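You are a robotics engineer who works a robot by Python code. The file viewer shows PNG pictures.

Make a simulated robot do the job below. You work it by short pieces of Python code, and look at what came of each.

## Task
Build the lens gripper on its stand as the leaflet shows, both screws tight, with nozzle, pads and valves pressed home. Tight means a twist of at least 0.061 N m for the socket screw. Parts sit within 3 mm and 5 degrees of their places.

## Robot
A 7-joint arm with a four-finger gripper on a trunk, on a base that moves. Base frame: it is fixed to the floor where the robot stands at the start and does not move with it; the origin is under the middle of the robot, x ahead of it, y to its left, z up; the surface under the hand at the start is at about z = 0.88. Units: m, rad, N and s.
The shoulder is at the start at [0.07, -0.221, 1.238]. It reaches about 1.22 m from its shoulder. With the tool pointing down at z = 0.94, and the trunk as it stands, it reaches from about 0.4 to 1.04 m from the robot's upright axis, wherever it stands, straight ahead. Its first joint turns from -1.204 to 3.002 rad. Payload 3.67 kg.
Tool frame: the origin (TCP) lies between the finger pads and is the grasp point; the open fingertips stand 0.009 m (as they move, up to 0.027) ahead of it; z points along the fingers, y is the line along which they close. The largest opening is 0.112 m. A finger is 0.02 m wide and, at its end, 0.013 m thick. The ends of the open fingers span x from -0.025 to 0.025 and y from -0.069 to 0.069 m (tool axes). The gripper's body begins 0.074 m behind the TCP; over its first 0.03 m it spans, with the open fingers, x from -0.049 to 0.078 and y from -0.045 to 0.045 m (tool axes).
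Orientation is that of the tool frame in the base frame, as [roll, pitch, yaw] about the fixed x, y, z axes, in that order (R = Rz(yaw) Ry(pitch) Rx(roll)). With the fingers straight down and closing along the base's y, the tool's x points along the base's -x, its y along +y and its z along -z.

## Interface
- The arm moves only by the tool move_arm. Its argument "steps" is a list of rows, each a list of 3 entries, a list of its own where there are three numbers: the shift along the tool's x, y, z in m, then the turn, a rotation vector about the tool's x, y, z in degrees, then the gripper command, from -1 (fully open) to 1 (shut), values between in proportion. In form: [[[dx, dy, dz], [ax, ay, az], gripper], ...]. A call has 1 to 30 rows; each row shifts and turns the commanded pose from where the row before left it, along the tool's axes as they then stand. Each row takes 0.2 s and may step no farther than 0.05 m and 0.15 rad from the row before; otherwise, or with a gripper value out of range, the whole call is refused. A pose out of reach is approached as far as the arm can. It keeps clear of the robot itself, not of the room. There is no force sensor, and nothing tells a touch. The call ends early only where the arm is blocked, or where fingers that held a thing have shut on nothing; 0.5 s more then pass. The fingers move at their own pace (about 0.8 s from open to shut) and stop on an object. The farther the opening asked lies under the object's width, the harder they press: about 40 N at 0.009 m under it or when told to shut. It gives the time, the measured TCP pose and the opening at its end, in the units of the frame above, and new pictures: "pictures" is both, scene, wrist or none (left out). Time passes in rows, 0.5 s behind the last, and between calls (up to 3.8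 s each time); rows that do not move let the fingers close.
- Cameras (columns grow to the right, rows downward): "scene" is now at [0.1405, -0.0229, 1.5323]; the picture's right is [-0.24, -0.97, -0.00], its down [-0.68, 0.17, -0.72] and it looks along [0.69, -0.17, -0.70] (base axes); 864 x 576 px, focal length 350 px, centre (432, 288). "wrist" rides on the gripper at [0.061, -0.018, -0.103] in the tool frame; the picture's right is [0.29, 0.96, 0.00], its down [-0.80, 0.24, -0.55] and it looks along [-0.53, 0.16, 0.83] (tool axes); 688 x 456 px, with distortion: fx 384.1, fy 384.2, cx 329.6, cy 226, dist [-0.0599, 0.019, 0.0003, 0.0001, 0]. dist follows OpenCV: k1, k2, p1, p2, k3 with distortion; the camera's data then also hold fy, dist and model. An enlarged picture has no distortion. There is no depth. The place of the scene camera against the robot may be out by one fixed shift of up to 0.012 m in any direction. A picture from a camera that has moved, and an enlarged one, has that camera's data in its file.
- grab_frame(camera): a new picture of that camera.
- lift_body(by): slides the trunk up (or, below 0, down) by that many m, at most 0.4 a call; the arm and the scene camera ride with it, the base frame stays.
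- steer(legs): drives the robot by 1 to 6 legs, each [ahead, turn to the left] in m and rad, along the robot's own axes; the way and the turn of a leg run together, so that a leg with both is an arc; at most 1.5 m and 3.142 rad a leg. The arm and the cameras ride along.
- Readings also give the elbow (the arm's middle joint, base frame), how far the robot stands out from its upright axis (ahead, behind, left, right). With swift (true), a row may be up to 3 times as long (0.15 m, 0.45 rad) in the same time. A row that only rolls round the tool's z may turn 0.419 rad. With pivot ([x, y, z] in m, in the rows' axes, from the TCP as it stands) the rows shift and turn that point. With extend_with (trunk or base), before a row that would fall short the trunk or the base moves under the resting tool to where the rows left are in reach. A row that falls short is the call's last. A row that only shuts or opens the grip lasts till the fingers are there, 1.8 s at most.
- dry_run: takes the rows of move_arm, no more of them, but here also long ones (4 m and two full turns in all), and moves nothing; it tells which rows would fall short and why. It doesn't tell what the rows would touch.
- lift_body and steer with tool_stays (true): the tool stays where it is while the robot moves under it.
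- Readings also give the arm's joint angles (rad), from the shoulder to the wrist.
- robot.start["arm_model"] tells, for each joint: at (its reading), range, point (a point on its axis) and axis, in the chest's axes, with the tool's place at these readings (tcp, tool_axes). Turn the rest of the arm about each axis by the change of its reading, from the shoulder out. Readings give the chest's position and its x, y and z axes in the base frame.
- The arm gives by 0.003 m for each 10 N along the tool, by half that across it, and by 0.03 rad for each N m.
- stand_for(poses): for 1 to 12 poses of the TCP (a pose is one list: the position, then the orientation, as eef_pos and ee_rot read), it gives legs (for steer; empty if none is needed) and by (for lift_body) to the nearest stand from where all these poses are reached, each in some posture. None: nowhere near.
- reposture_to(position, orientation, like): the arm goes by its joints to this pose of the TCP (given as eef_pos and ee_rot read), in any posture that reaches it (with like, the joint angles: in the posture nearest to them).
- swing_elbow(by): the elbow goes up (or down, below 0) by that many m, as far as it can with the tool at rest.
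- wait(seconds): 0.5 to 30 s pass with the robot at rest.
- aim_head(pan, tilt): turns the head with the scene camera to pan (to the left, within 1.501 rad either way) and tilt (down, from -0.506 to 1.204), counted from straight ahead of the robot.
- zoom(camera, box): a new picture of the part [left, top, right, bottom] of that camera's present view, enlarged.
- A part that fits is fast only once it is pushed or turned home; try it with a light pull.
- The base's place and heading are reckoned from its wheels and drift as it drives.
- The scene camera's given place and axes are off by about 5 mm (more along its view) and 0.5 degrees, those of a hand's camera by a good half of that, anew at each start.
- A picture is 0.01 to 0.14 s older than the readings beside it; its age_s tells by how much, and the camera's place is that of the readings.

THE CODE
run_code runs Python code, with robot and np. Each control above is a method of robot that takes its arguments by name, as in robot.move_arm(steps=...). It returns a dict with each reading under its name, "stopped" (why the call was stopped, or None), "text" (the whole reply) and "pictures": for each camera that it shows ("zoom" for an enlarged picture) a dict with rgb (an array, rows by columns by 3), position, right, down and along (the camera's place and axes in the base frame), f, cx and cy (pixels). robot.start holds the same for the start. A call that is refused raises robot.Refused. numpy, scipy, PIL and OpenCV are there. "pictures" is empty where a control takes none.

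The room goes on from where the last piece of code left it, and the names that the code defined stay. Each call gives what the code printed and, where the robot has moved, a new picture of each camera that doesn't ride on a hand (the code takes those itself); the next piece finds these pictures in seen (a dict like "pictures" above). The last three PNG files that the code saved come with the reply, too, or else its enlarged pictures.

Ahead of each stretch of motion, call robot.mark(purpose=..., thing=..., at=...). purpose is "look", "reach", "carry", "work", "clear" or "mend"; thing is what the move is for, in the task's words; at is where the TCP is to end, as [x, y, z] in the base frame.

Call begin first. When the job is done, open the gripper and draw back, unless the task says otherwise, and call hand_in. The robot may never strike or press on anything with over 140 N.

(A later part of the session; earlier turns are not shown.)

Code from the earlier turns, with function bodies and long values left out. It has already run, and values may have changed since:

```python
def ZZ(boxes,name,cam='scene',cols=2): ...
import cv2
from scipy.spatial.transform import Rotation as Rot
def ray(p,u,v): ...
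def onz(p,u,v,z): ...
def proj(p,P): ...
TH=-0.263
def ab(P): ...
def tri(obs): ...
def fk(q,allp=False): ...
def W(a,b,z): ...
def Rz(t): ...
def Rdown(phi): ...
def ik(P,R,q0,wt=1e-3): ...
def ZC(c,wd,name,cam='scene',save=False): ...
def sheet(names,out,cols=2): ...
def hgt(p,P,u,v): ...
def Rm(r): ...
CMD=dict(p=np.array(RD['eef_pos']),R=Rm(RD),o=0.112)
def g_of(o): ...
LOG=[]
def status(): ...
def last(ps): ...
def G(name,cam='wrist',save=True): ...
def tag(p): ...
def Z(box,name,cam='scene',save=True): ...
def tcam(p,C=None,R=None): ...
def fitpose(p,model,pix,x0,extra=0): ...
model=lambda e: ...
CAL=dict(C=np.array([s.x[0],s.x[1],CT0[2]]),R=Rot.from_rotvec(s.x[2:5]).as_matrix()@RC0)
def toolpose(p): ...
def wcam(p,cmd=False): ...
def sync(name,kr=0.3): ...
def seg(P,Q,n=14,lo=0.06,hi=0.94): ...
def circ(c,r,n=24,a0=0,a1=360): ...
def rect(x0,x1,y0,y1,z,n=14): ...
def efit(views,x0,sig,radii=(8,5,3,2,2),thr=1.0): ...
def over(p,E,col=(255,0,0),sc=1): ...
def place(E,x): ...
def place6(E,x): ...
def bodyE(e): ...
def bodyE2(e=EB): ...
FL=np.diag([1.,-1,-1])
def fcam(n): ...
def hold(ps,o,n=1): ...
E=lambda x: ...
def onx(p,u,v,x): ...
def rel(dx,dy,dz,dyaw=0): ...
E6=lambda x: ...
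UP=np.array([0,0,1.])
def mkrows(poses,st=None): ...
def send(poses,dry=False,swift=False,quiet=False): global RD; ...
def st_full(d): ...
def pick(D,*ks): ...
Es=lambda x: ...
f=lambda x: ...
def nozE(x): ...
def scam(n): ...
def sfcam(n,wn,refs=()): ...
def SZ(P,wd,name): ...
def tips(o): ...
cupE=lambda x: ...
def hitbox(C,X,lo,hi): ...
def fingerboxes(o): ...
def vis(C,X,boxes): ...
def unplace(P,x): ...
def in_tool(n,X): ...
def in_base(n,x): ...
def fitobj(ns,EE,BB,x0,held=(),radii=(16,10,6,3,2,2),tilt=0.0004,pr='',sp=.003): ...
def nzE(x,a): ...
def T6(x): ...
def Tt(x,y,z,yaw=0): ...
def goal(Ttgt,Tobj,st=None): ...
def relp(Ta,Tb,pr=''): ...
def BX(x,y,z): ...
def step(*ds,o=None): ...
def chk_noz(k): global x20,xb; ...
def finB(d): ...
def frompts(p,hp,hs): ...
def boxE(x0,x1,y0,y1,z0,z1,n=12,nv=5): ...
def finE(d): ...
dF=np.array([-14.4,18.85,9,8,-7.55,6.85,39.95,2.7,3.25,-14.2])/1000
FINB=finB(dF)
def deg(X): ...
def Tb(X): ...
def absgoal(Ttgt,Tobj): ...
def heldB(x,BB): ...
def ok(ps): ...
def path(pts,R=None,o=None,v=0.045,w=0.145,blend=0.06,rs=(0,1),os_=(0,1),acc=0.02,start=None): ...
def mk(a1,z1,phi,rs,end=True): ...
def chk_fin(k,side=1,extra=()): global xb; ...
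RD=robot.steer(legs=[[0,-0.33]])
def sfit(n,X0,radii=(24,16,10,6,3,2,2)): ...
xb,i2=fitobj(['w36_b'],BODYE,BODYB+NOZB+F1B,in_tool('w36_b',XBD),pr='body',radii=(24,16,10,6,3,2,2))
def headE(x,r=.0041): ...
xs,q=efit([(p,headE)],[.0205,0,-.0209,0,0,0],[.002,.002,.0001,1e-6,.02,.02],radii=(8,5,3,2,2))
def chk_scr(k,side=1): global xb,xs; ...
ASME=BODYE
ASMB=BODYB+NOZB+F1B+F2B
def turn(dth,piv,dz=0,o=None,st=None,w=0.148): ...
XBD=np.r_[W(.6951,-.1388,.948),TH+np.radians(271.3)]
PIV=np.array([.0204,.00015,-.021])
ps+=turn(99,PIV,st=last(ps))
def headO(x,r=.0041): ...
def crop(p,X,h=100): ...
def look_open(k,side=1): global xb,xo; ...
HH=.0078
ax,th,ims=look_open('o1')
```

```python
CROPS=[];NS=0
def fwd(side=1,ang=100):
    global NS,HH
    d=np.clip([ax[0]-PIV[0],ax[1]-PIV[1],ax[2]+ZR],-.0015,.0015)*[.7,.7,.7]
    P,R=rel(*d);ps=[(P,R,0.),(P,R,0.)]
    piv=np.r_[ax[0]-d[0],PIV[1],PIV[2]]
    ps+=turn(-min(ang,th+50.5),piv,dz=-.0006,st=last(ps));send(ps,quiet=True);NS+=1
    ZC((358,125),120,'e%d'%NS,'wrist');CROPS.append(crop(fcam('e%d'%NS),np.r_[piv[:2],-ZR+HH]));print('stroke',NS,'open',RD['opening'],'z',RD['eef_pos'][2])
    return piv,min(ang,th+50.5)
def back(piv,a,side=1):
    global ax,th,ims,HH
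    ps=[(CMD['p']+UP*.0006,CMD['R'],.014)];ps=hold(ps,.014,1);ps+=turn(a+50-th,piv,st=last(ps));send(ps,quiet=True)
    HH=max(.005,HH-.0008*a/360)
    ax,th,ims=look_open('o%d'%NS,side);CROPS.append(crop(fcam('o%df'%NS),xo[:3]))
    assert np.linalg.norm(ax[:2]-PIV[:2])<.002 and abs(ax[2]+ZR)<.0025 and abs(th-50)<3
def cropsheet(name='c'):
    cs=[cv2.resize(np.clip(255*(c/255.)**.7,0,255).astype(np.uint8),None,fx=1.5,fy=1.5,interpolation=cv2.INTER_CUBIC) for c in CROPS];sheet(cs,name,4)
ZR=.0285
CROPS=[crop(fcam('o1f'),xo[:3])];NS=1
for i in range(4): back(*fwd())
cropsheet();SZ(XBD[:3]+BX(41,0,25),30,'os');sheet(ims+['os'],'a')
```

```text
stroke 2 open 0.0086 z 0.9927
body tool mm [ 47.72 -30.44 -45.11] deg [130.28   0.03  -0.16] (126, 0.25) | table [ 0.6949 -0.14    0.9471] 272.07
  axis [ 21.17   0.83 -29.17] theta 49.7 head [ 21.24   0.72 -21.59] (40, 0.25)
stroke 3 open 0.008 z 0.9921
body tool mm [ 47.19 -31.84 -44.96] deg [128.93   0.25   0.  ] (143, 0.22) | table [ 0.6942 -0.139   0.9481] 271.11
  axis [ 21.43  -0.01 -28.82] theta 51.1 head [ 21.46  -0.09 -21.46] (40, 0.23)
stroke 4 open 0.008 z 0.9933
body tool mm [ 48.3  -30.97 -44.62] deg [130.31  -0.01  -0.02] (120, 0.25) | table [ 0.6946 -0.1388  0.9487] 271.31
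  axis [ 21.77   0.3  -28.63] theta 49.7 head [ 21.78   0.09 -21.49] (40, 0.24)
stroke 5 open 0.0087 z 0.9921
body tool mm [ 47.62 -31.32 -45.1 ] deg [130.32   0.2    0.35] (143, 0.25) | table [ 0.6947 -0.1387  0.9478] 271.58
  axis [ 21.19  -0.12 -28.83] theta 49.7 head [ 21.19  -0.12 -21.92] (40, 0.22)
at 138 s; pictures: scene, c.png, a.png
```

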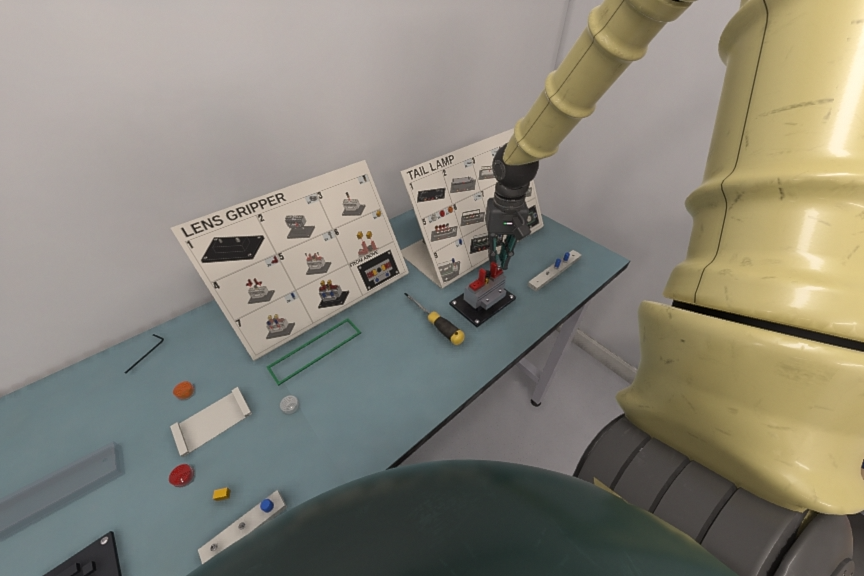

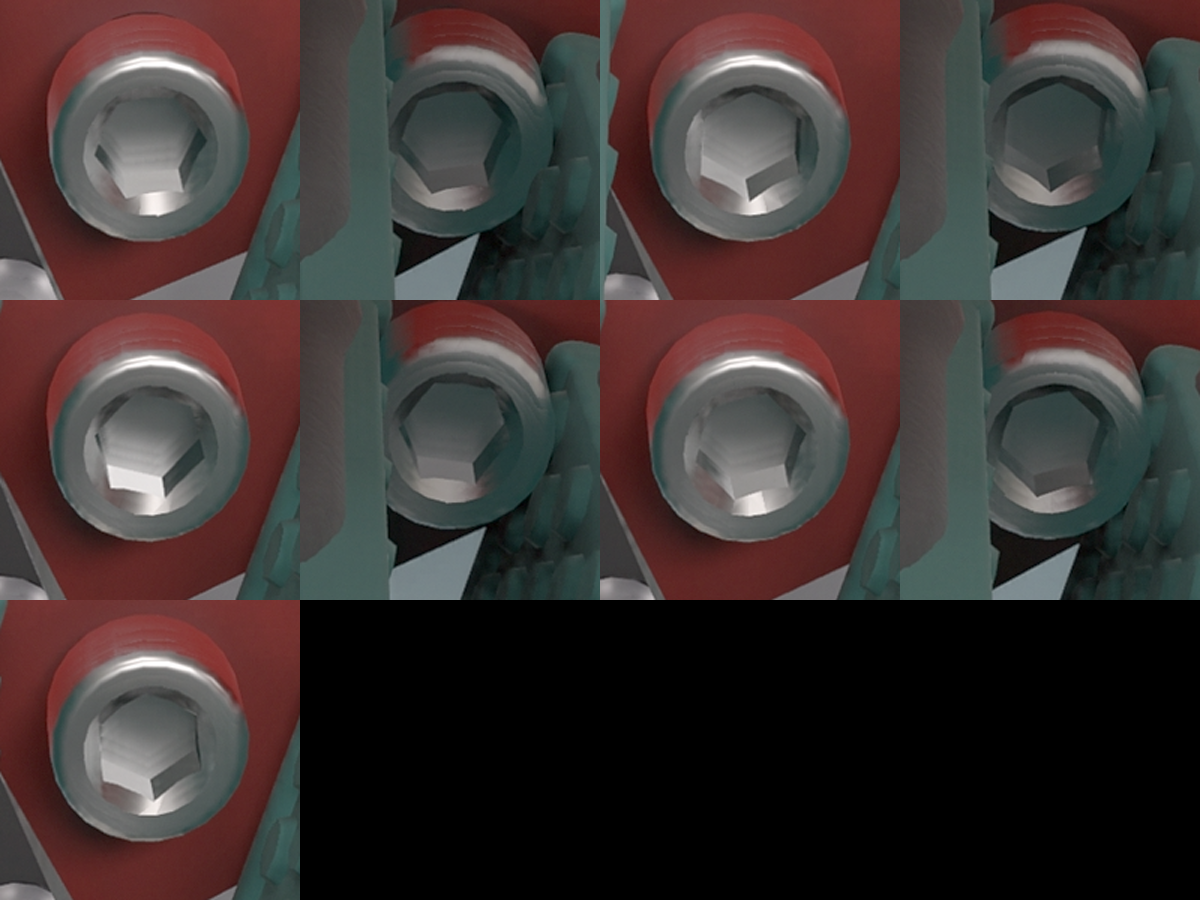

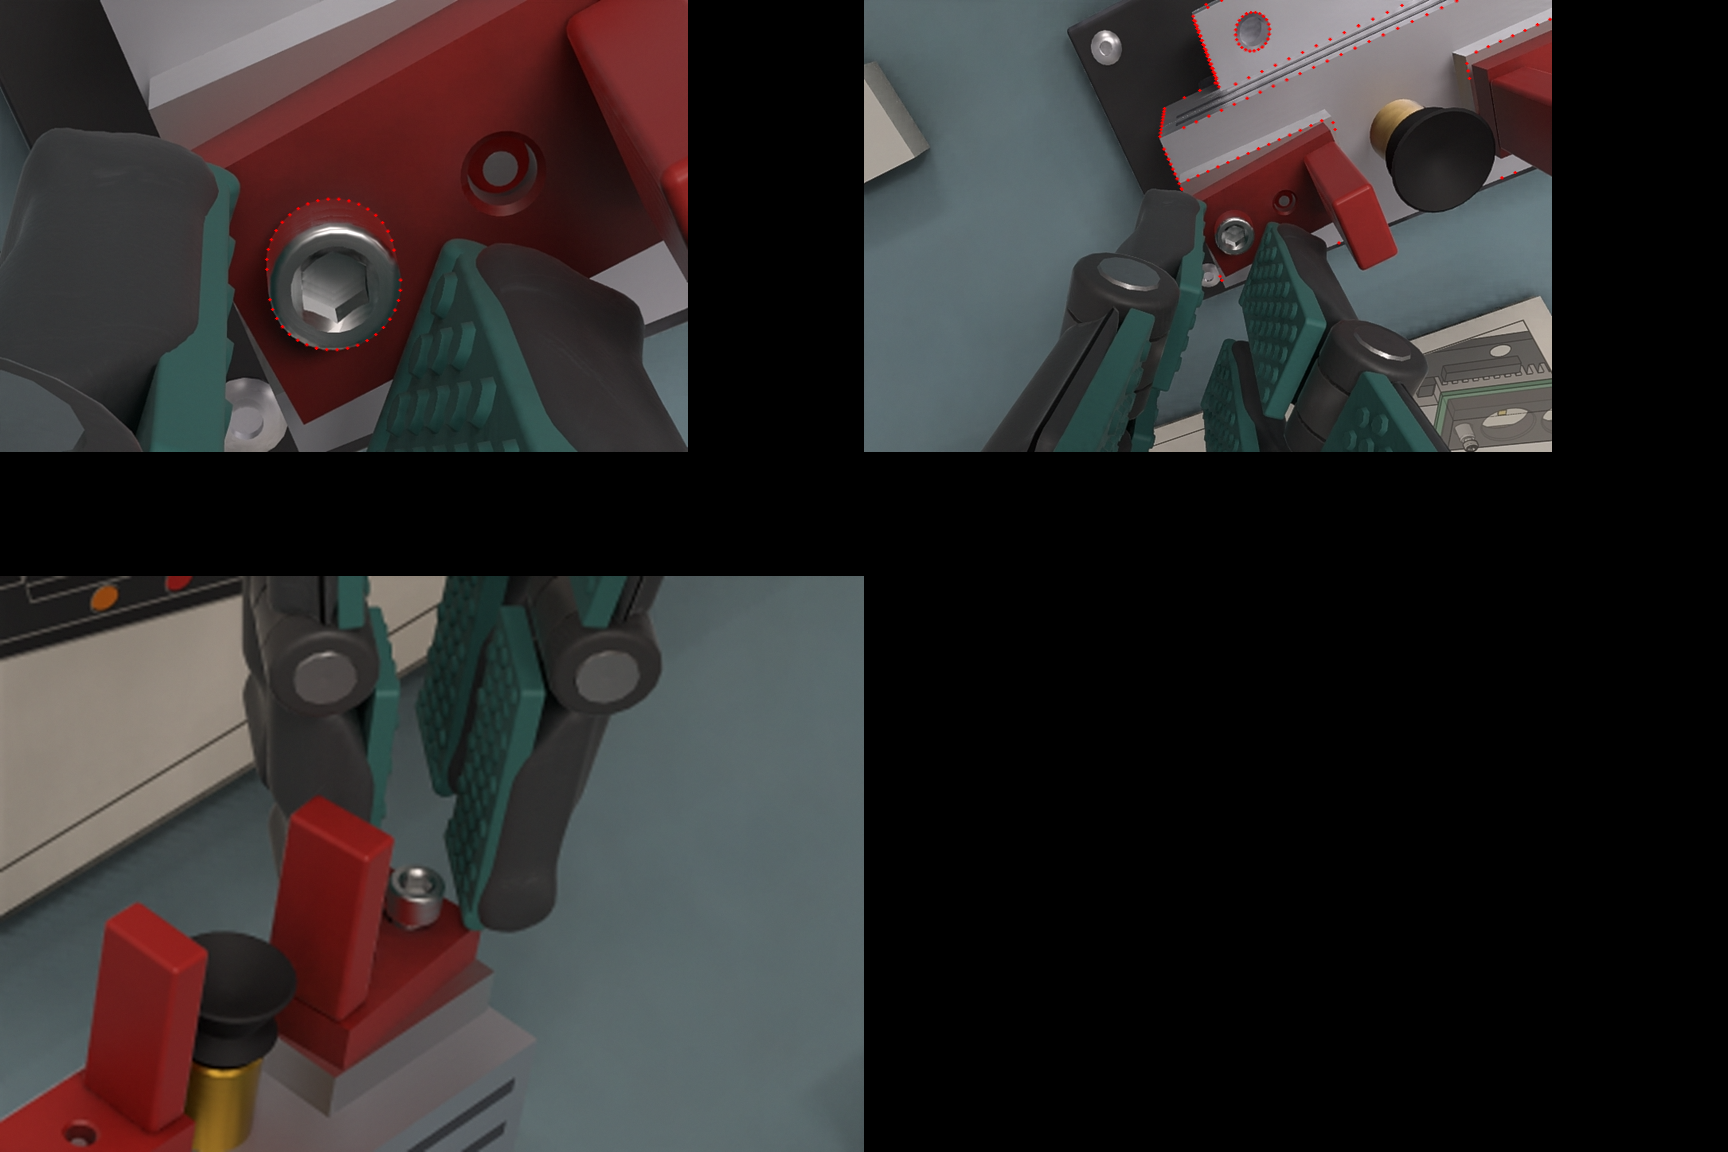

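```python
FINE2=np.vstack([boxE(dF[0],dF[1],-.009,.009,0,.008,20),boxE(dF[9],dF[4],-dF[5],dF[5],.008,dF[6],8,14)])
def x6(T):
    z=T[:3,2];a=np.cross([0,0,1],z);a*=np.arccos(np.clip(z[2],-1,1))/(np.linalg.norm(a)+1e-12);M=Rot.from_rotvec(a).as_matrix().T@T[:3,:3];return np.r_[T[:3,3],np.arctan2(M[1,0],M[0,0]),a[:2]]
def red_yaw(ns,side=1,xb_=None):
    if xb_ is None: xb_,_=fitobj([ns[0]],ASME,ASMB,in_tool(ns[0],XBD),pr='body',radii=(8,6,3,2,2))
    T0=T6(xb_)@Tt(side*.029,0,.008,0 if side>0 else np.pi);x0=x6(T0);best=None
    V=[]
    for n in ns:
        p=fcam(n);m=vis(p['position'],place6(FINE2[:,0],x0),fingerboxes(p['rd']['opening']))&vis(unplace(p['position'],x0),FINE2[:,0],FINB)
        V.append((p,(lambda Em:lambda x:place6(place(Em,x),x0))(FINE2[m])))
    for y0 in(-.06,0,.06):
        x,q=efit(V,[0,-.005*y0,0,y0],[.0005,.0005,.0002,.05],radii=(8,5,3,2,2))
        if best is None or q[0]/(q[1]+.3)>best[0]: best=(q[0]/(q[1]+.3),x,q)
    _,x,q=best;print('   red finger mm',(x[:3]*1000).round(2),'yaw',round(np.degrees(x[3]),2),q);return x,[over(p,E(x)) for p,E in V]
out=[]
for k in['c39','c41','c42','o1','o2','o3','o4','o5']:
    x,im=red_yaw([k+'b',k+'f']);out.append(im[0])
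sheet(out[3:]+['e2','e3','e4','e5'],'a',3)
```

```text
body tool mm [ 51.41 -25.78 -65.86] deg [139.78  -0.13  -0.01] (106, 0.05) | table [ 0.6957 -0.1393  0.9477] 270.91
   red finger mm [0.59 0.08 0.07] yaw -0.36 (215, 0.3)
body tool mm [ 51.82 -26.   -44.98] deg [140.35  -0.16   0.17] (106, 0.02) | table [ 0.6948 -0.1387  0.9482] 271.57
   red finger mm [0.29 0.11 0.08] yaw -0.13 (198, 0.26)
body tool mm [ 47.25  31.21 -44.59] deg [-131.05    0.14    0.27] (127, 0.24) | table [ 0.6954 -0.1386  0.9485] 271.78
   red finger mm [ 0.19  0.13 -0.44] yaw -0.92 (197, 0.41)
body tool mm [ 47.01 -31.7  -45.06] deg [129.88   0.04   0.18] (120, 0.03) | table [ 0.6955 -0.1388  0.9486] 271.68
   red finger mm [ 0.37 -0.14 -0.09] yaw 1.03 (211, 0.26)
body tool mm [ 47.72 -30.44 -45.11] deg [130.28   0.03  -0.16] (126, 0.25) | table [ 0.6949 -0.14    0.9471] 272.07
   red finger mm [ 0.28 -0.29  0.16] yaw 4.91 (182, 0.5)
body tool mm [ 47.19 -31.84 -44.96] deg [128.93   0.25   0.  ] (143, 0.22) | table [ 0.6942 -0.139   0.9481] 271.11
   red finger mm [ 0.39 -0.22 -0.01] yaw 4.85 (183, 0.39)
body tool mm [ 48.3  -30.97 -44.62] deg [130.31  -0.01  -0.02] (120, 0.25) | table [ 0.6946 -0.1388  0.9487] 271.31
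   red finger mm [ 0.29 -0.15 -0.17] yaw 3.22 (198, 0.26)
body tool mm [ 47.62 -31.32 -45.1 ] deg [130.32   0.2    0.35] (143, 0.25) | table [ 0.6947 -0.1387  0.9478] 271.58
   red finger mm [ 0.36 -0.2  -0.04] yaw 5.47 (181, 0.48)
at 138 s; pictures: none, as the robot has not moved
```

```python
sheet(['c42f','e2','e3','e5'],'a')
sheet([out[3],out[7]],'b')
```

```text
at 138 s; pictures: a.png, b.png
```

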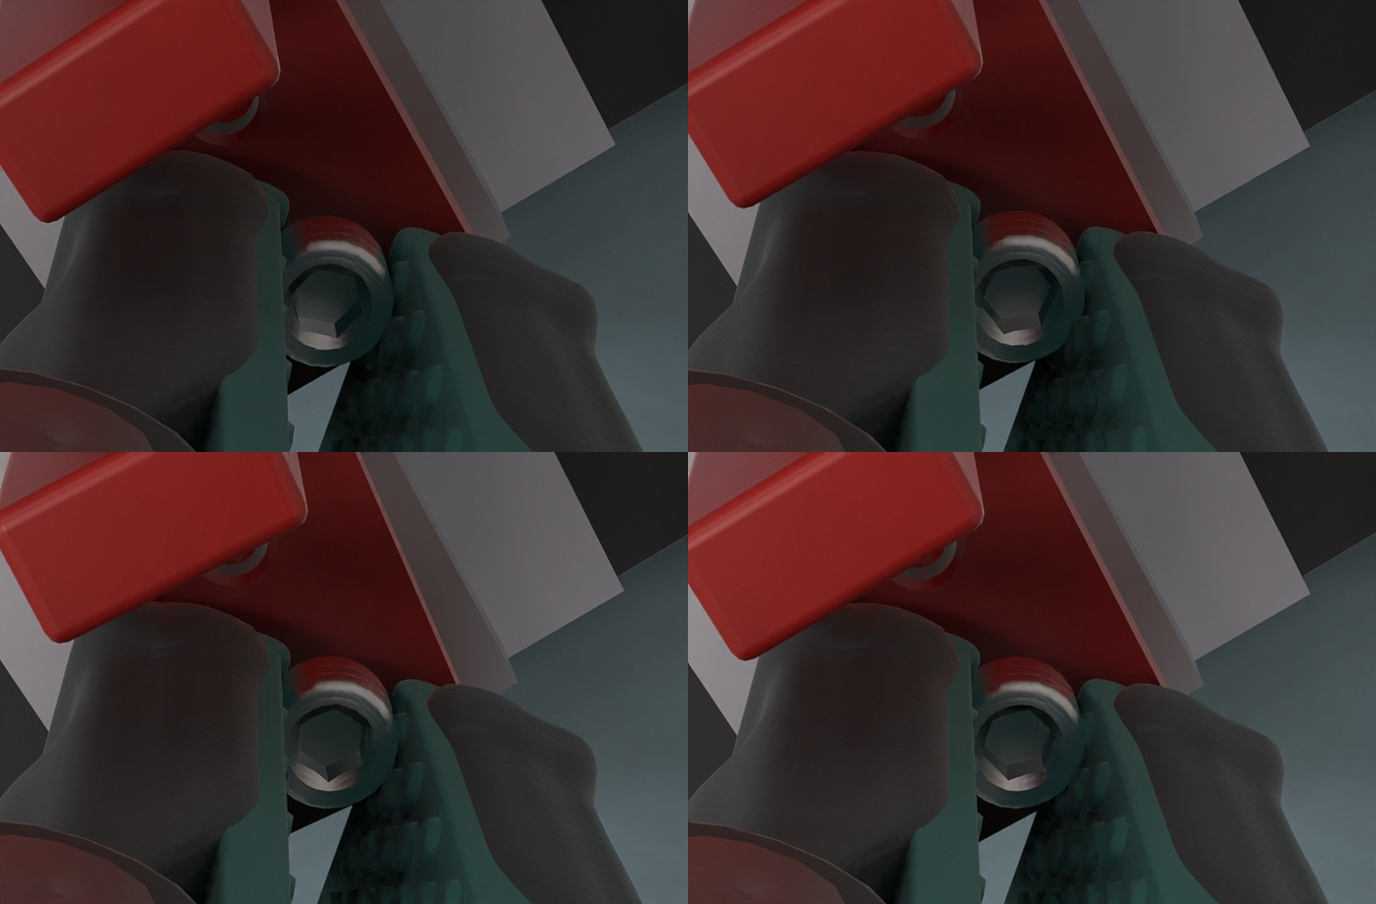

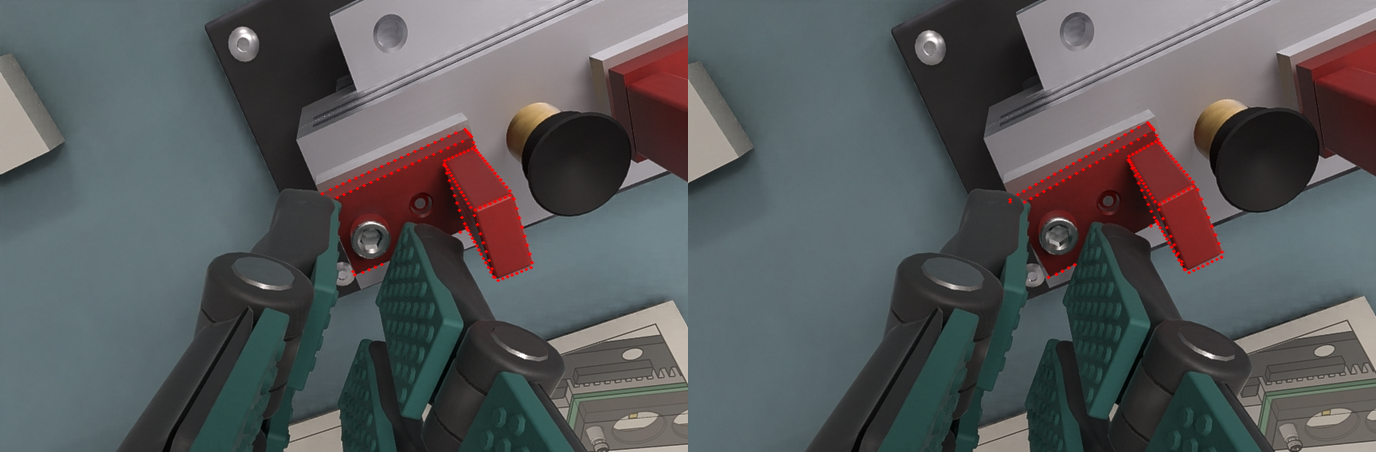

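```python
piv,a=fwd(ang=th+43)
def look_end(k,side=1):
    global xb
    ZC((358,125),120,k+'f','wrist');ZC((340,130),400,k+'b','wrist')
    xb,_=fitobj([k+'b'],ASME,ASMB,in_tool(k+'b',XBD),pr='body',radii=(8,6,3,2,2))
    a_=(T6(xb)@[side*.041,0,.016,1])[:3];t_=(-np.degrees(xb[3])-(180 if side>0 else 0)+180)%360-180;print('  axis',(a_*1000).round(2),'theta',round(t_,1))
    x,im=red_yaw([k+'b',k+'f'],side,xb);return np.degrees(x[3]),t_,im
y,t_,im=look_end('E6');sheet(im,'a')
```

```text
stroke 6 open 0.0081 z 0.9926
body tool mm [ 52.24  26.43 -44.35] deg [-140.14    0.16    0.37] (116, 0.02) | table [ 0.6967 -0.1384  0.9484] 268.89
  axis [ 20.87   0.11 -28.22] theta -39.9
   red finger mm [ 0.11  0.47 -0.12] yaw -5.53 (205, 0.55)
at 141 s; pictures: scene, a.png
```

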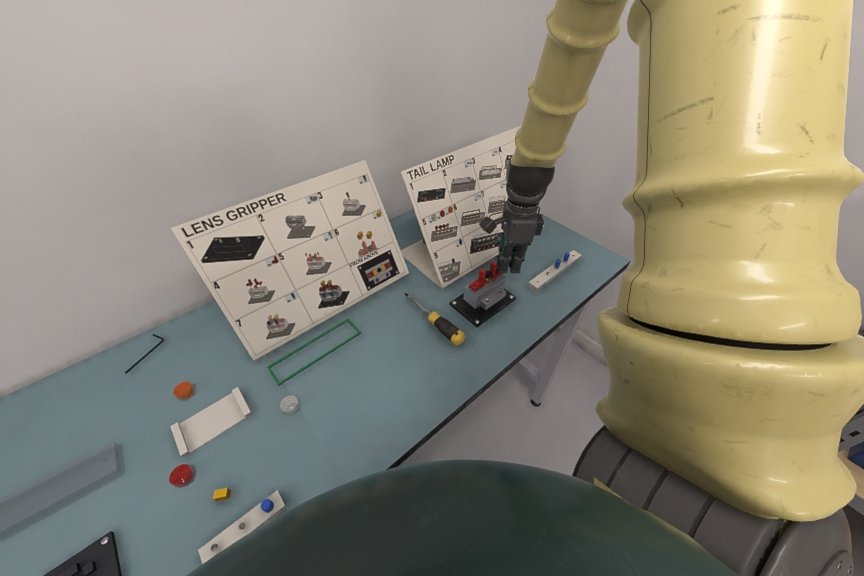

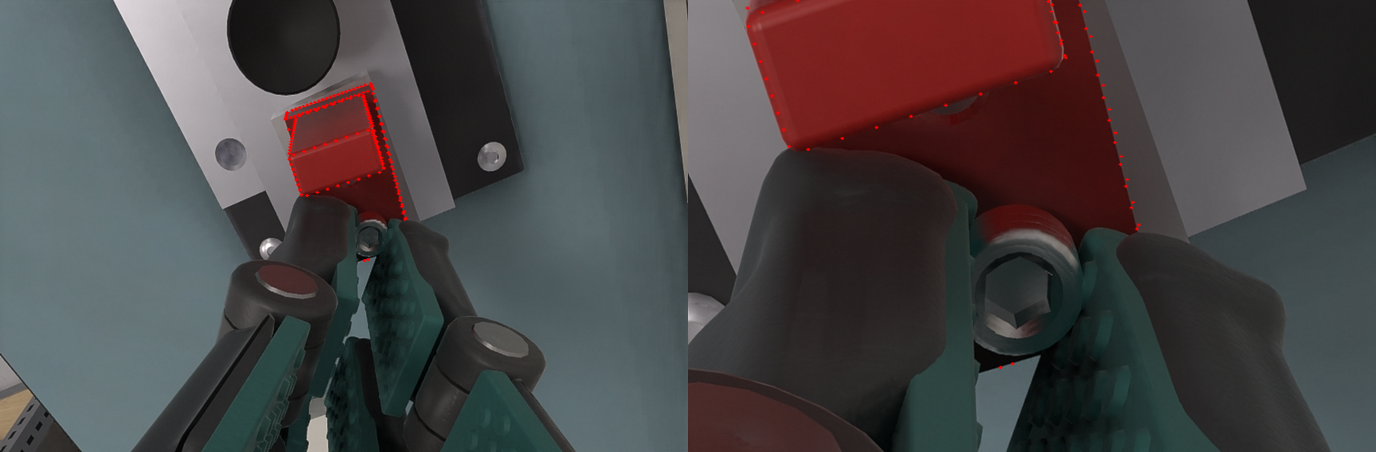

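```python
ps=turn(6.5,piv,w=.06);send(ps)
y,t_,im=look_end('E6a');sheet(im,'a')
```

```text
t 141.9 ab [ 0.6826 -0.1966  0.9914] err mm [ 1.3 -0.3  1.2] deg [ 0.3  -0.46 -0.17] open 0.0081 
  q [2.581, 0.3, -0.463, 2.1, 0.052, -0.412, 1.433] chest z 1.2394
body tool mm [ 54.11  24.13 -44.54] deg [-144.3     0.17    0.51] (109, 0.02) | table [ 0.6948 -0.1385  0.9477] 270.67
  axis [ 20.96   0.15 -28.31] theta -35.7
   red finger mm [ 0.35 -0.13 -0.09] yaw -2.09 (200, 0.45)
at 142 s; pictures: scene, a.png
```

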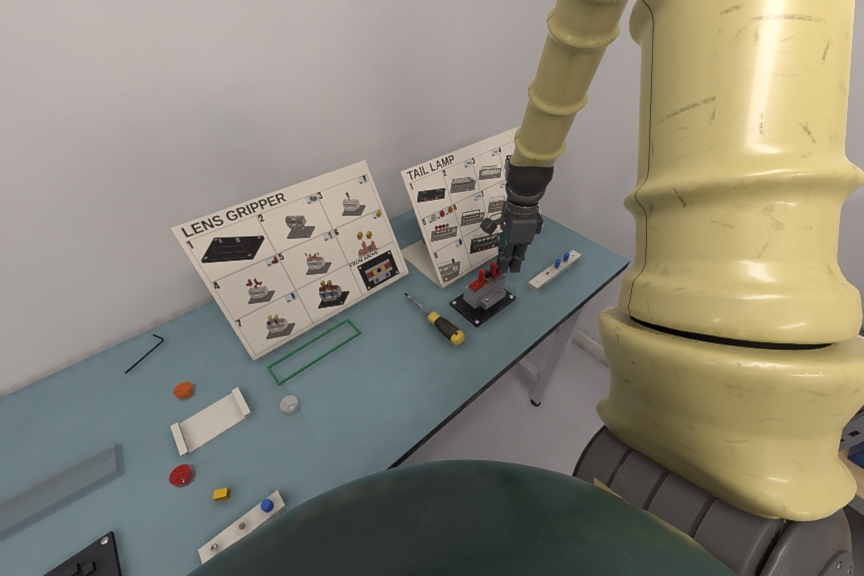

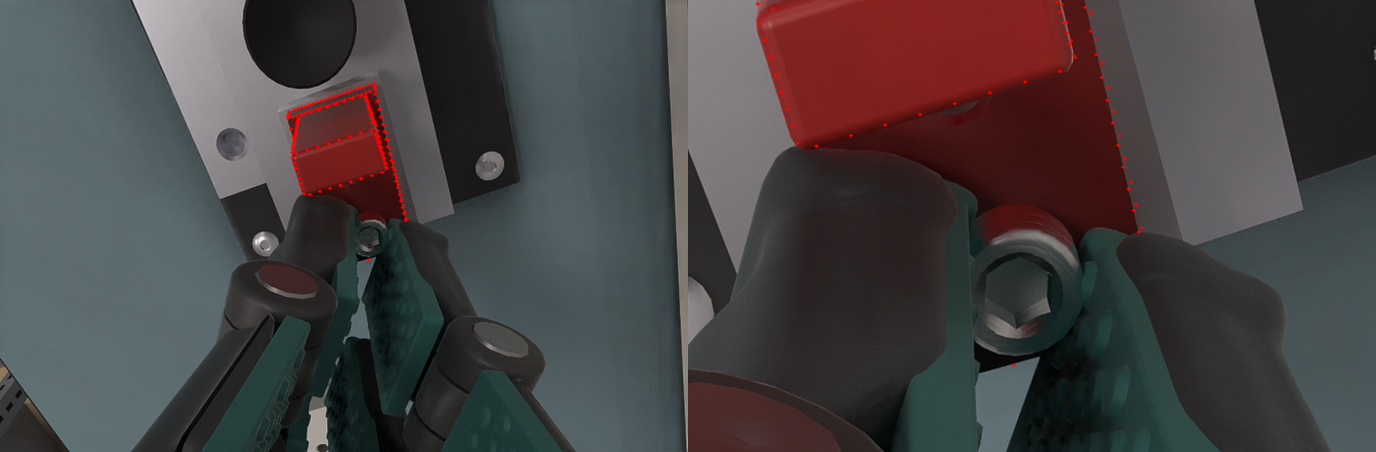

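```python
ps=turn(2.6,piv);ps+=[(ps[-1][0]+UP*.001,ps[-1][1],.014)];ps=hold(ps,.014,1);ps+=[(ps[-1][0]+UP*.0022,ps[-1][1],.014)]
ps+=turn(49.5+33.1,piv,st=last(ps));send(ps)
HH-=.0008*84/360
ax,th,ims=look_open('o6');CROPS.append(crop(fcam('o6f'),xo[:3]));x,im=red_yaw(['o6b','o6f'],1,xb)
SZ(XBD[:3]+BX(41,0,25),30,'os');sheet([ims[0],im[0],'os'],'a')
```

```text
t 149.8 ab [ 0.7107 -0.1938  0.9928] err mm [ 1.7 -1.4 -0.6] deg [0.22 0.04 0.11] open 0.0139 
  q [2.651, 0.518, -0.29, 2.051, -0.592, -0.525, 0.541] chest z 1.2382
body tool mm [ 46.99 -31.06 -45.16] deg [130.86   0.24   0.22] (123, 0.24) | table [ 0.6945 -0.1393  0.9478] 271.3
  axis [ 20.23  -0.12 -28.93] theta 49.1 head [ 20.26  -0.23 -22.2 ] (40, 0.23)
   red finger mm [ 0.27 -0.18 -0.06] yaw 4.68 (186, 0.28)
at 150 s; pictures: scene, a.png
```

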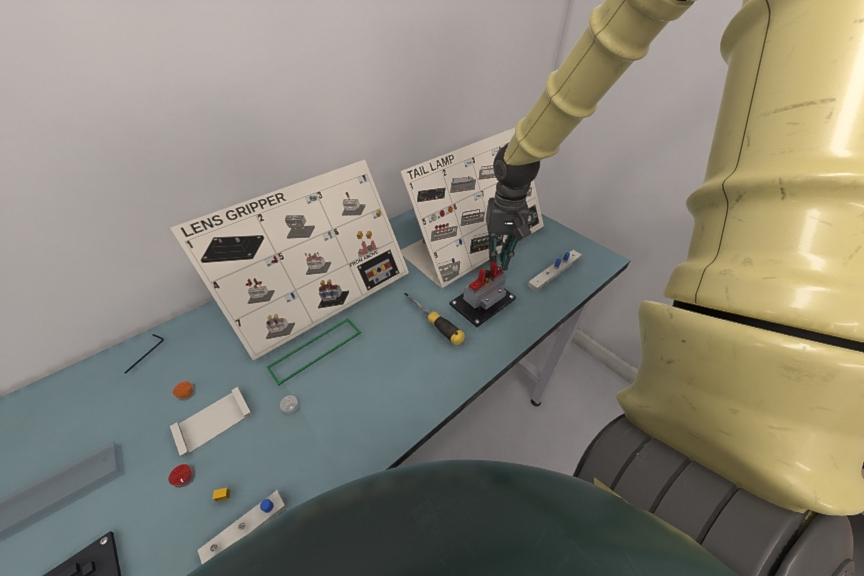

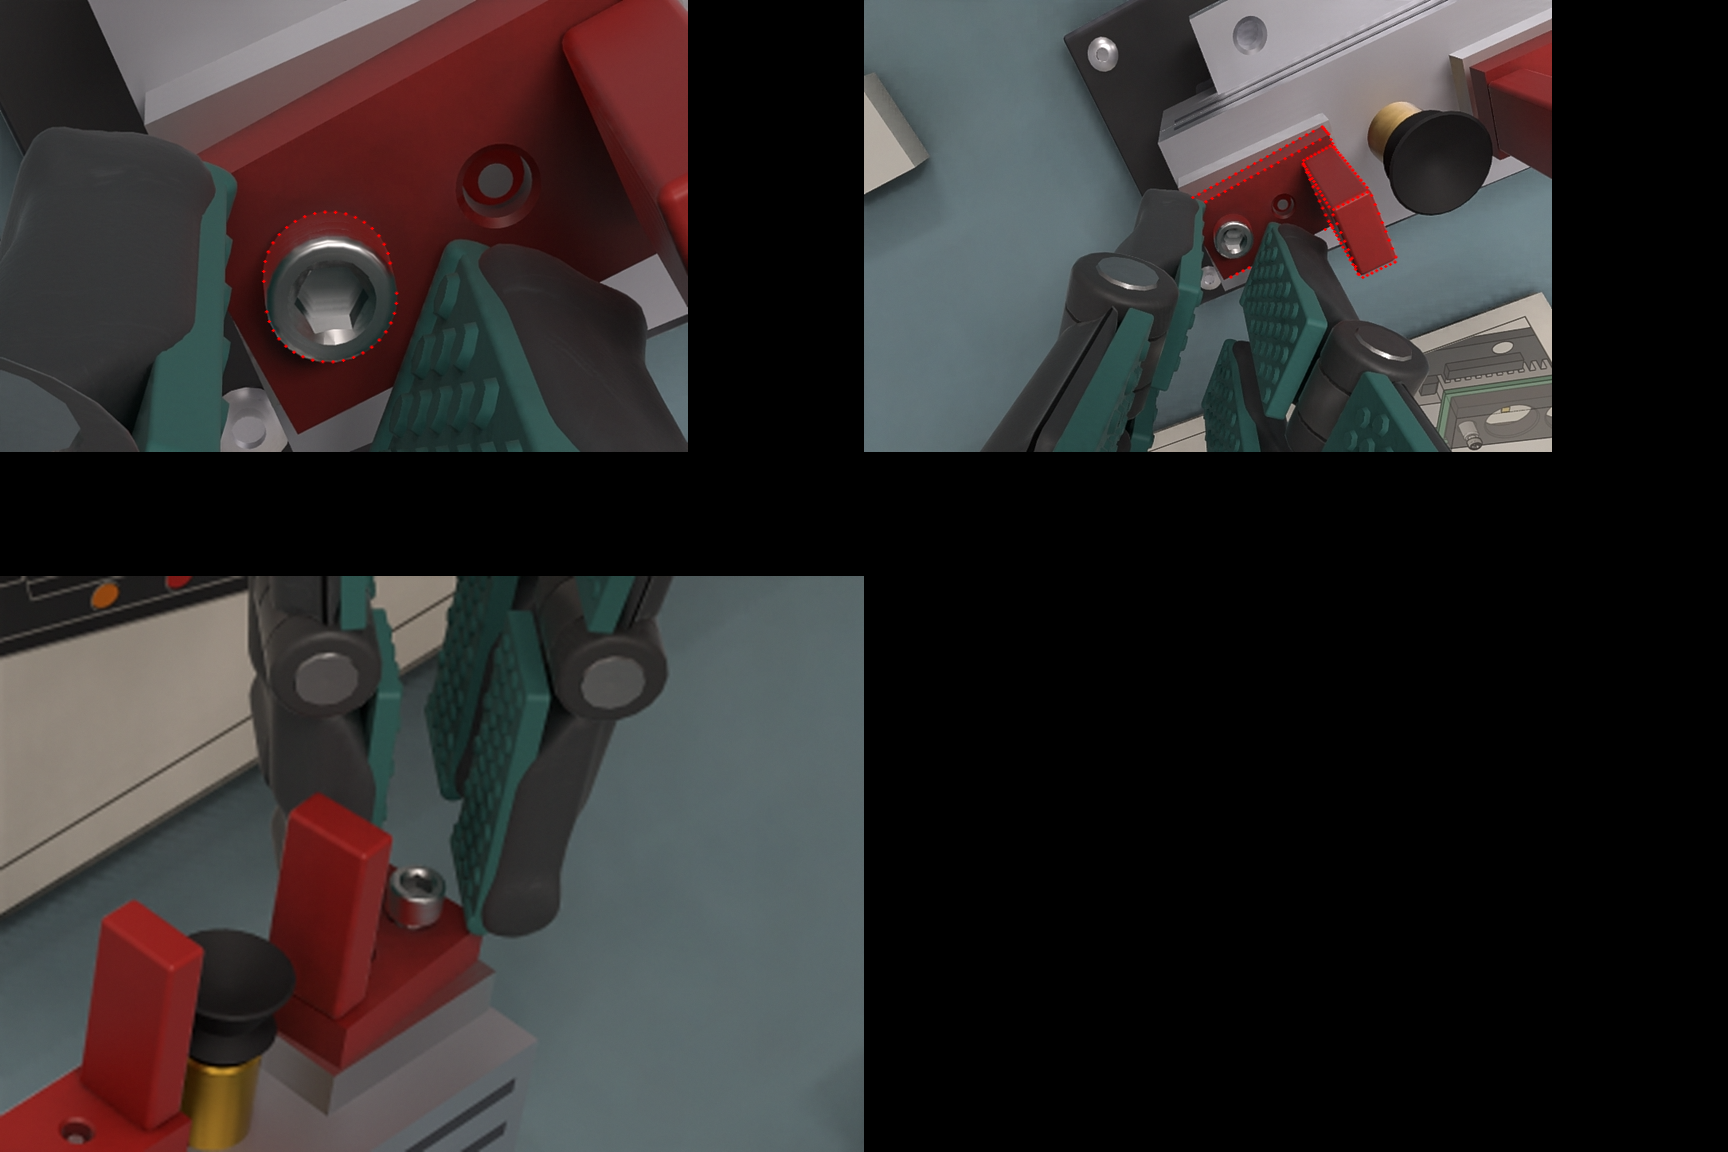

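```python
send(turn(-4.8,ax,w=.05));y,t_,im=look_end('E6b')
step((0,0,1.5));y,t_,im=look_end('E6c');sheet(im,'a')
```

```text
t 150.4 ab [ 0.7088 -0.1942  0.9935] err mm [ 0.9 -0.6  0.1] deg [0.23 0.1  0.21] open 0.0139 
  q [2.646, 0.499, -0.304, 2.054, -0.557, -0.511, 0.593] chest z 1.2382
body tool mm [ 48.49 -29.84 -45.04] deg [134.27   0.07   0.18] (122, 0.23) | table [ 0.6951 -0.1387  0.9485] 270.01
  axis [ 19.92  -0.5  -28.92] theta 45.7
   red finger mm [ 0.39  0.3  -0.24] yaw 3.01 (201, 0.43)
t 150.8 ab [ 0.7089 -0.1941  0.9935] err mm [ 1.1 -0.4 -1.4] deg [0.18 0.14 0.21] open 0.0139 
  q [2.646, 0.499, -0.304, 2.054, -0.557, -0.511, 0.595] chest z 1.2382
body tool mm [ 48.69 -29.7  -44.96] deg [134.75   0.01   0.18] (122, 0.01) | table [ 0.695  -0.1386  0.9486] 270.47
  axis [ 19.88  -0.58 -28.87] theta 45.3
   red finger mm [ 0.45  0.28 -0.21] yaw 3.02 (193, 0.45)
at 151 s; pictures: scene, a.png
```

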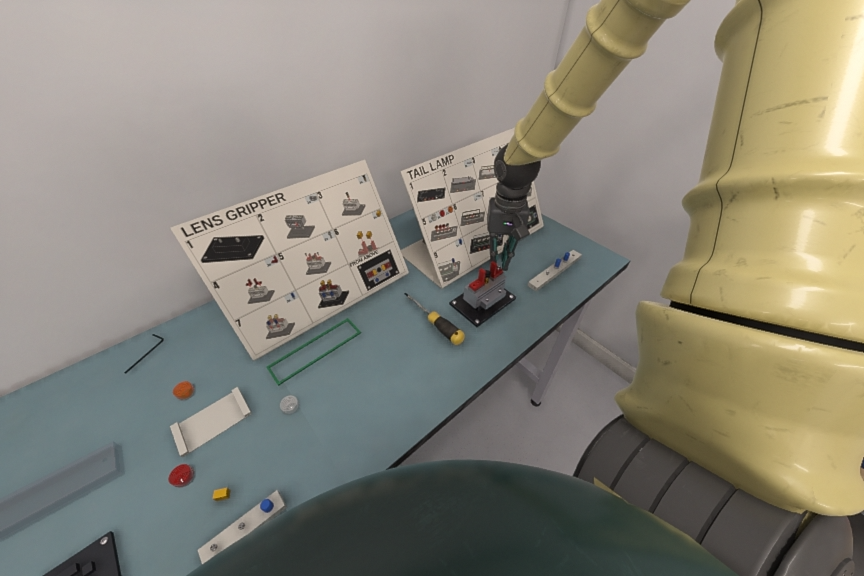

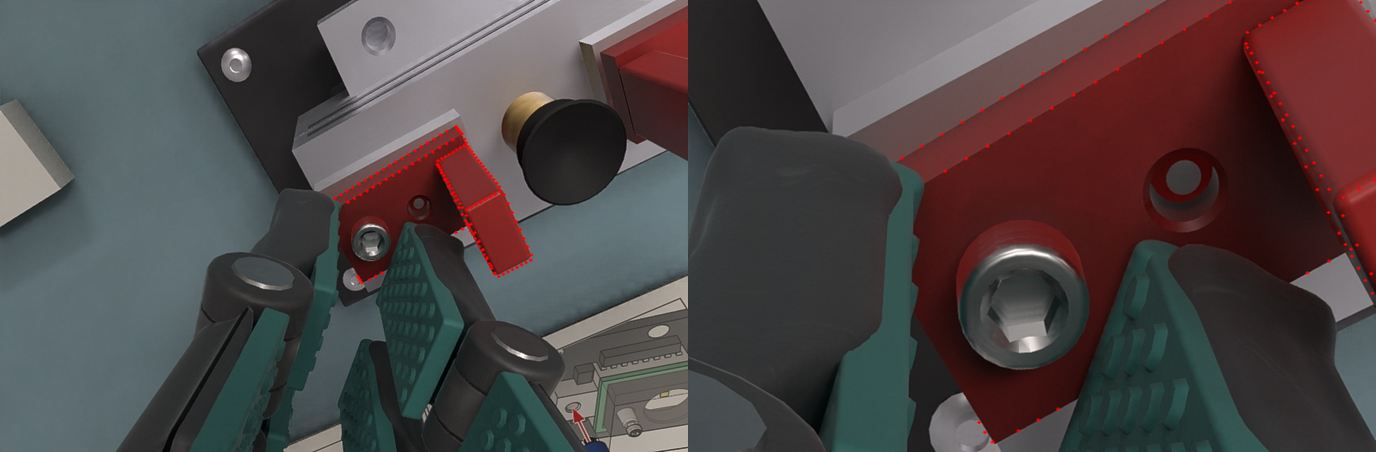

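```python
ps=turn(-3,ax);ps+=[(ps[-1][0],ps[-1][1],.014),(ps[-1][0]+UP*.0015,ps[-1][1],.014)];send(ps);y,t_,im=look_end('E6d');sheet(im,'a')
for c,r in LOG[-22:]: print(r['clock'],round(c['p'][2],4),r['eef_pos'][2],r['chest position'][2],r['trunk travel left (down, up)'],r['chest axes'][2])
```

```text
t 151.7 ab [ 0.7092 -0.1969  0.9943] err mm [ 2.1 -2.5 -2.1] deg [0.11 0.05 0.29] open 0.0139 
  q [2.642, 0.489, -0.311, 2.053, -0.532, -0.508, 0.627] chest z 1.2382
body tool mm [ 50.81 -27.46 -45.27] deg [137.82  -0.02   0.15] (116, 0.21) | table [ 0.695  -0.1403  0.9484] 270.6
  axis [ 20.47   0.08 -29.2 ] theta 42.2
   red finger mm [ 0.41  0.27 -0.2 ] yaw 2.98 (213, 0.4)
98.1 0.9217 0.9213 1.2366 [-0.686, 0.154] [-0.0002, -0.0006, 1.0]
98.9 0.9217 0.9211 1.2366 [-0.686, 0.154] [-0.0001, -0.0008, 1.0]
101.7 1.0129 1.0136 1.2366 [-0.686, 0.154] [0.0001, -0.0007, 1.0]
103.1 0.9924 0.9928 1.2366 [-0.686, 0.154] [-0.0001, -0.0006, 1.0]
103.5 0.9909 0.9928 1.2367 [-0.686, 0.154] [-0.0003, -0.0004, 1.0]
106.2 0.9909 0.9936 1.2395 [-0.686, 0.154] [-0.0006, -0.0002, 1.0]
106.8 0.9865 0.9934 1.2385 [-0.686, 0.154] [-0.0007, 0.0005, 1.0]
110.3 0.9921 0.9937 1.2392 [-0.686, 0.154] [0.0003, -0.0004, 1.0]
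113.7 0.9912 0.9927 1.2372 [-0.686, 0.154] [-0.0003, -0.0005, 1.0]
117.1 0.9918 0.9923 1.2376 [-0.686, 0.154] [-0.0005, -0.0007, 1.0]
120.6 0.9907 0.9921 1.2371 [-0.686, 0.154] [-0.0004, -0.0004, 1.0]
124.2 0.9913 0.9927 1.2375 [-0.686, 0.154] [-0.0003, -0.0006, 1.0]
127.6 0.9905 0.9933 1.2384 [-0.686, 0.154] [-0.0005, 0.0001, 1.0]
131.2 0.9911 0.9935 1.2386 [-0.686, 0.154] [-0.0002, -0.0003, 1.0]
134.4 0.9904 0.9921 1.2393 [-0.686, 0.154] [-0.0001, 0.0001, 1.0]
137.8 0.991 0.992 1.2389 [-0.686, 0.154] [0.0002, -0.0001, 1.0]
141.2 0.9902 0.9926 1.2393 [-0.686, 0.154] [0.0, 0.0001, 1.0]
141.9 0.9902 0.9914 1.2394 [-0.686, 0.154] [-0.0004, 0.0, 1.0]
149.8 0.9934 0.9928 1.2382 [-0.686, 0.154] [-0.0004, -0.0007, 1.0]
150.4 0.9934 0.9935 1.2382 [-0.686, 0.154] [-0.0004, -0.0005, 1.0]
150.8 0.9949 0.9935 1.2382 [-0.686, 0.154] [-0.0002, -0.0005, 1.0]
151.7 0.9964 0.9943 1.2382 [-0.686, 0.154] [-0.0001, -0.0007, 1.0]
at 152 s; pictures: scene, a.png
```

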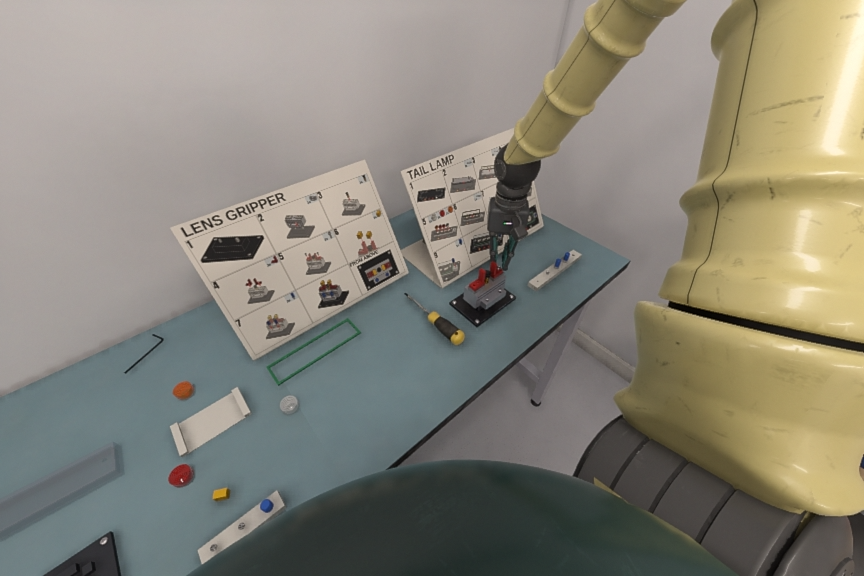

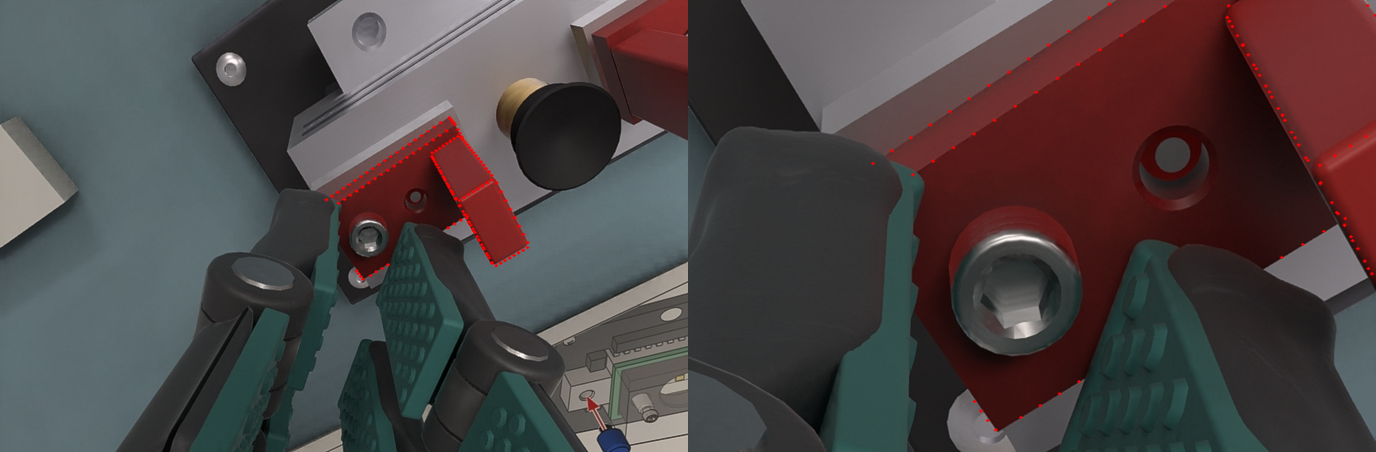

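```python
ZCMD=0.9947
def fwd(side=1,end=-50):
    global NS
    d=np.clip([ax[0]-PIV[0],ax[1]-PIV[1],0],-.0015,.0015)*.5
    P,R=rel(*d);P[2]=ZCMD;ps=[(P,R,0.),(P,R,0.)]
    piv=np.r_[ax[0]-d[0]*.5,PIV[1],PIV[2]];a=th-end
    ps+=turn(-a,piv,dz=-.0002,st=last(ps));send(ps,quiet=True);NS+=1
    print('stroke',NS,'open',RD['opening'],'z',RD['eef_pos'][2])
    look_end('E%d'%NS,side);CROPS.append(crop(fcam('E%df'%NS),np.r_[piv[:2],-.03+HH]))
    return piv,a
def back(piv,a,side=1):
    global ax,th,ims,HH,RY
    ps=hold([],.014,2);tr=turn(a+50-th,piv,dz=.0002,st=last(ps));n=len(tr)
    ps+=[(p+UP*.0012*min(1,(n-1-i)/3),R,o) for i,(p,R,o) in enumerate(tr)];send(ps,quiet=True)
    HH=max(.005,HH-.0008*a/360)
    ax,th,ims=look_open('o%d'%NS,side);CROPS.append(crop(fcam('o%df'%NS),xo[:3]));x,im=red_yaw(['o%db'%NS,'o%df'%NS],side,xb);ims[1]=im[0];RY=np.degrees(x[3])
    assert np.linalg.norm(ax[:2]-PIV[:2])<.002 and abs(ax[2]+.030)<.0025 and abs(th-50)<3
ax,th,ims=look_open('o6x');CROPS=[crop(fcam('o6xf'),xo[:3])]
back(*fwd());status()
cropsheet();SZ(XBD[:3]+BX(41,0,25),30,'os');sheet(ims+['os'],'a')
```

```text
body tool mm [ 50.82 -27.46 -45.22] deg [137.82  -0.02   0.15] (116, 0.22) | table [ 0.695  -0.1403  0.9485] 270.6
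  axis [ 20.48   0.08 -29.15] theta 42.2 head [ 20.52   0.01 -22.43] (40, 0.01)
stroke 7 open 0.0083 z 0.9933
body tool mm [ 46.43  31.79 -44.81] deg [-129.55    0.14    0.25] (138, 0.24) | table [ 0.6943 -0.1389  0.9488] 270.72
  axis [ 20.39   0.14 -28.78] theta -50.5
   red finger mm [ 0.3  -0.03 -0.3 ] yaw 0.6 (183, 0.53)
body tool mm [ 47.63 -31.63 -44.86] deg [131.08  -0.25   0.22] (125, 0.04) | table [ 0.6955 -0.1398  0.9482] 271.48
  axis [ 20.75  -0.66 -28.89] theta 48.9 head [ 20.76  -0.74 -22.37] (40, 0.22)
   red finger mm [ 0.14  0.02 -0.04] yaw 2.76 (198, 0.25)
t 158.1 ab [ 0.7119 -0.1948  0.9935] err mm [ 2.9 -2.5 -1.2] deg [-0.1   0.38  0.04] open 0.0139 
  q [2.648, 0.518, -0.286, 2.049, -0.606, -0.529, 0.559] chest z 1.2391
at 158 s; pictures: scene, c.png, a.png
```

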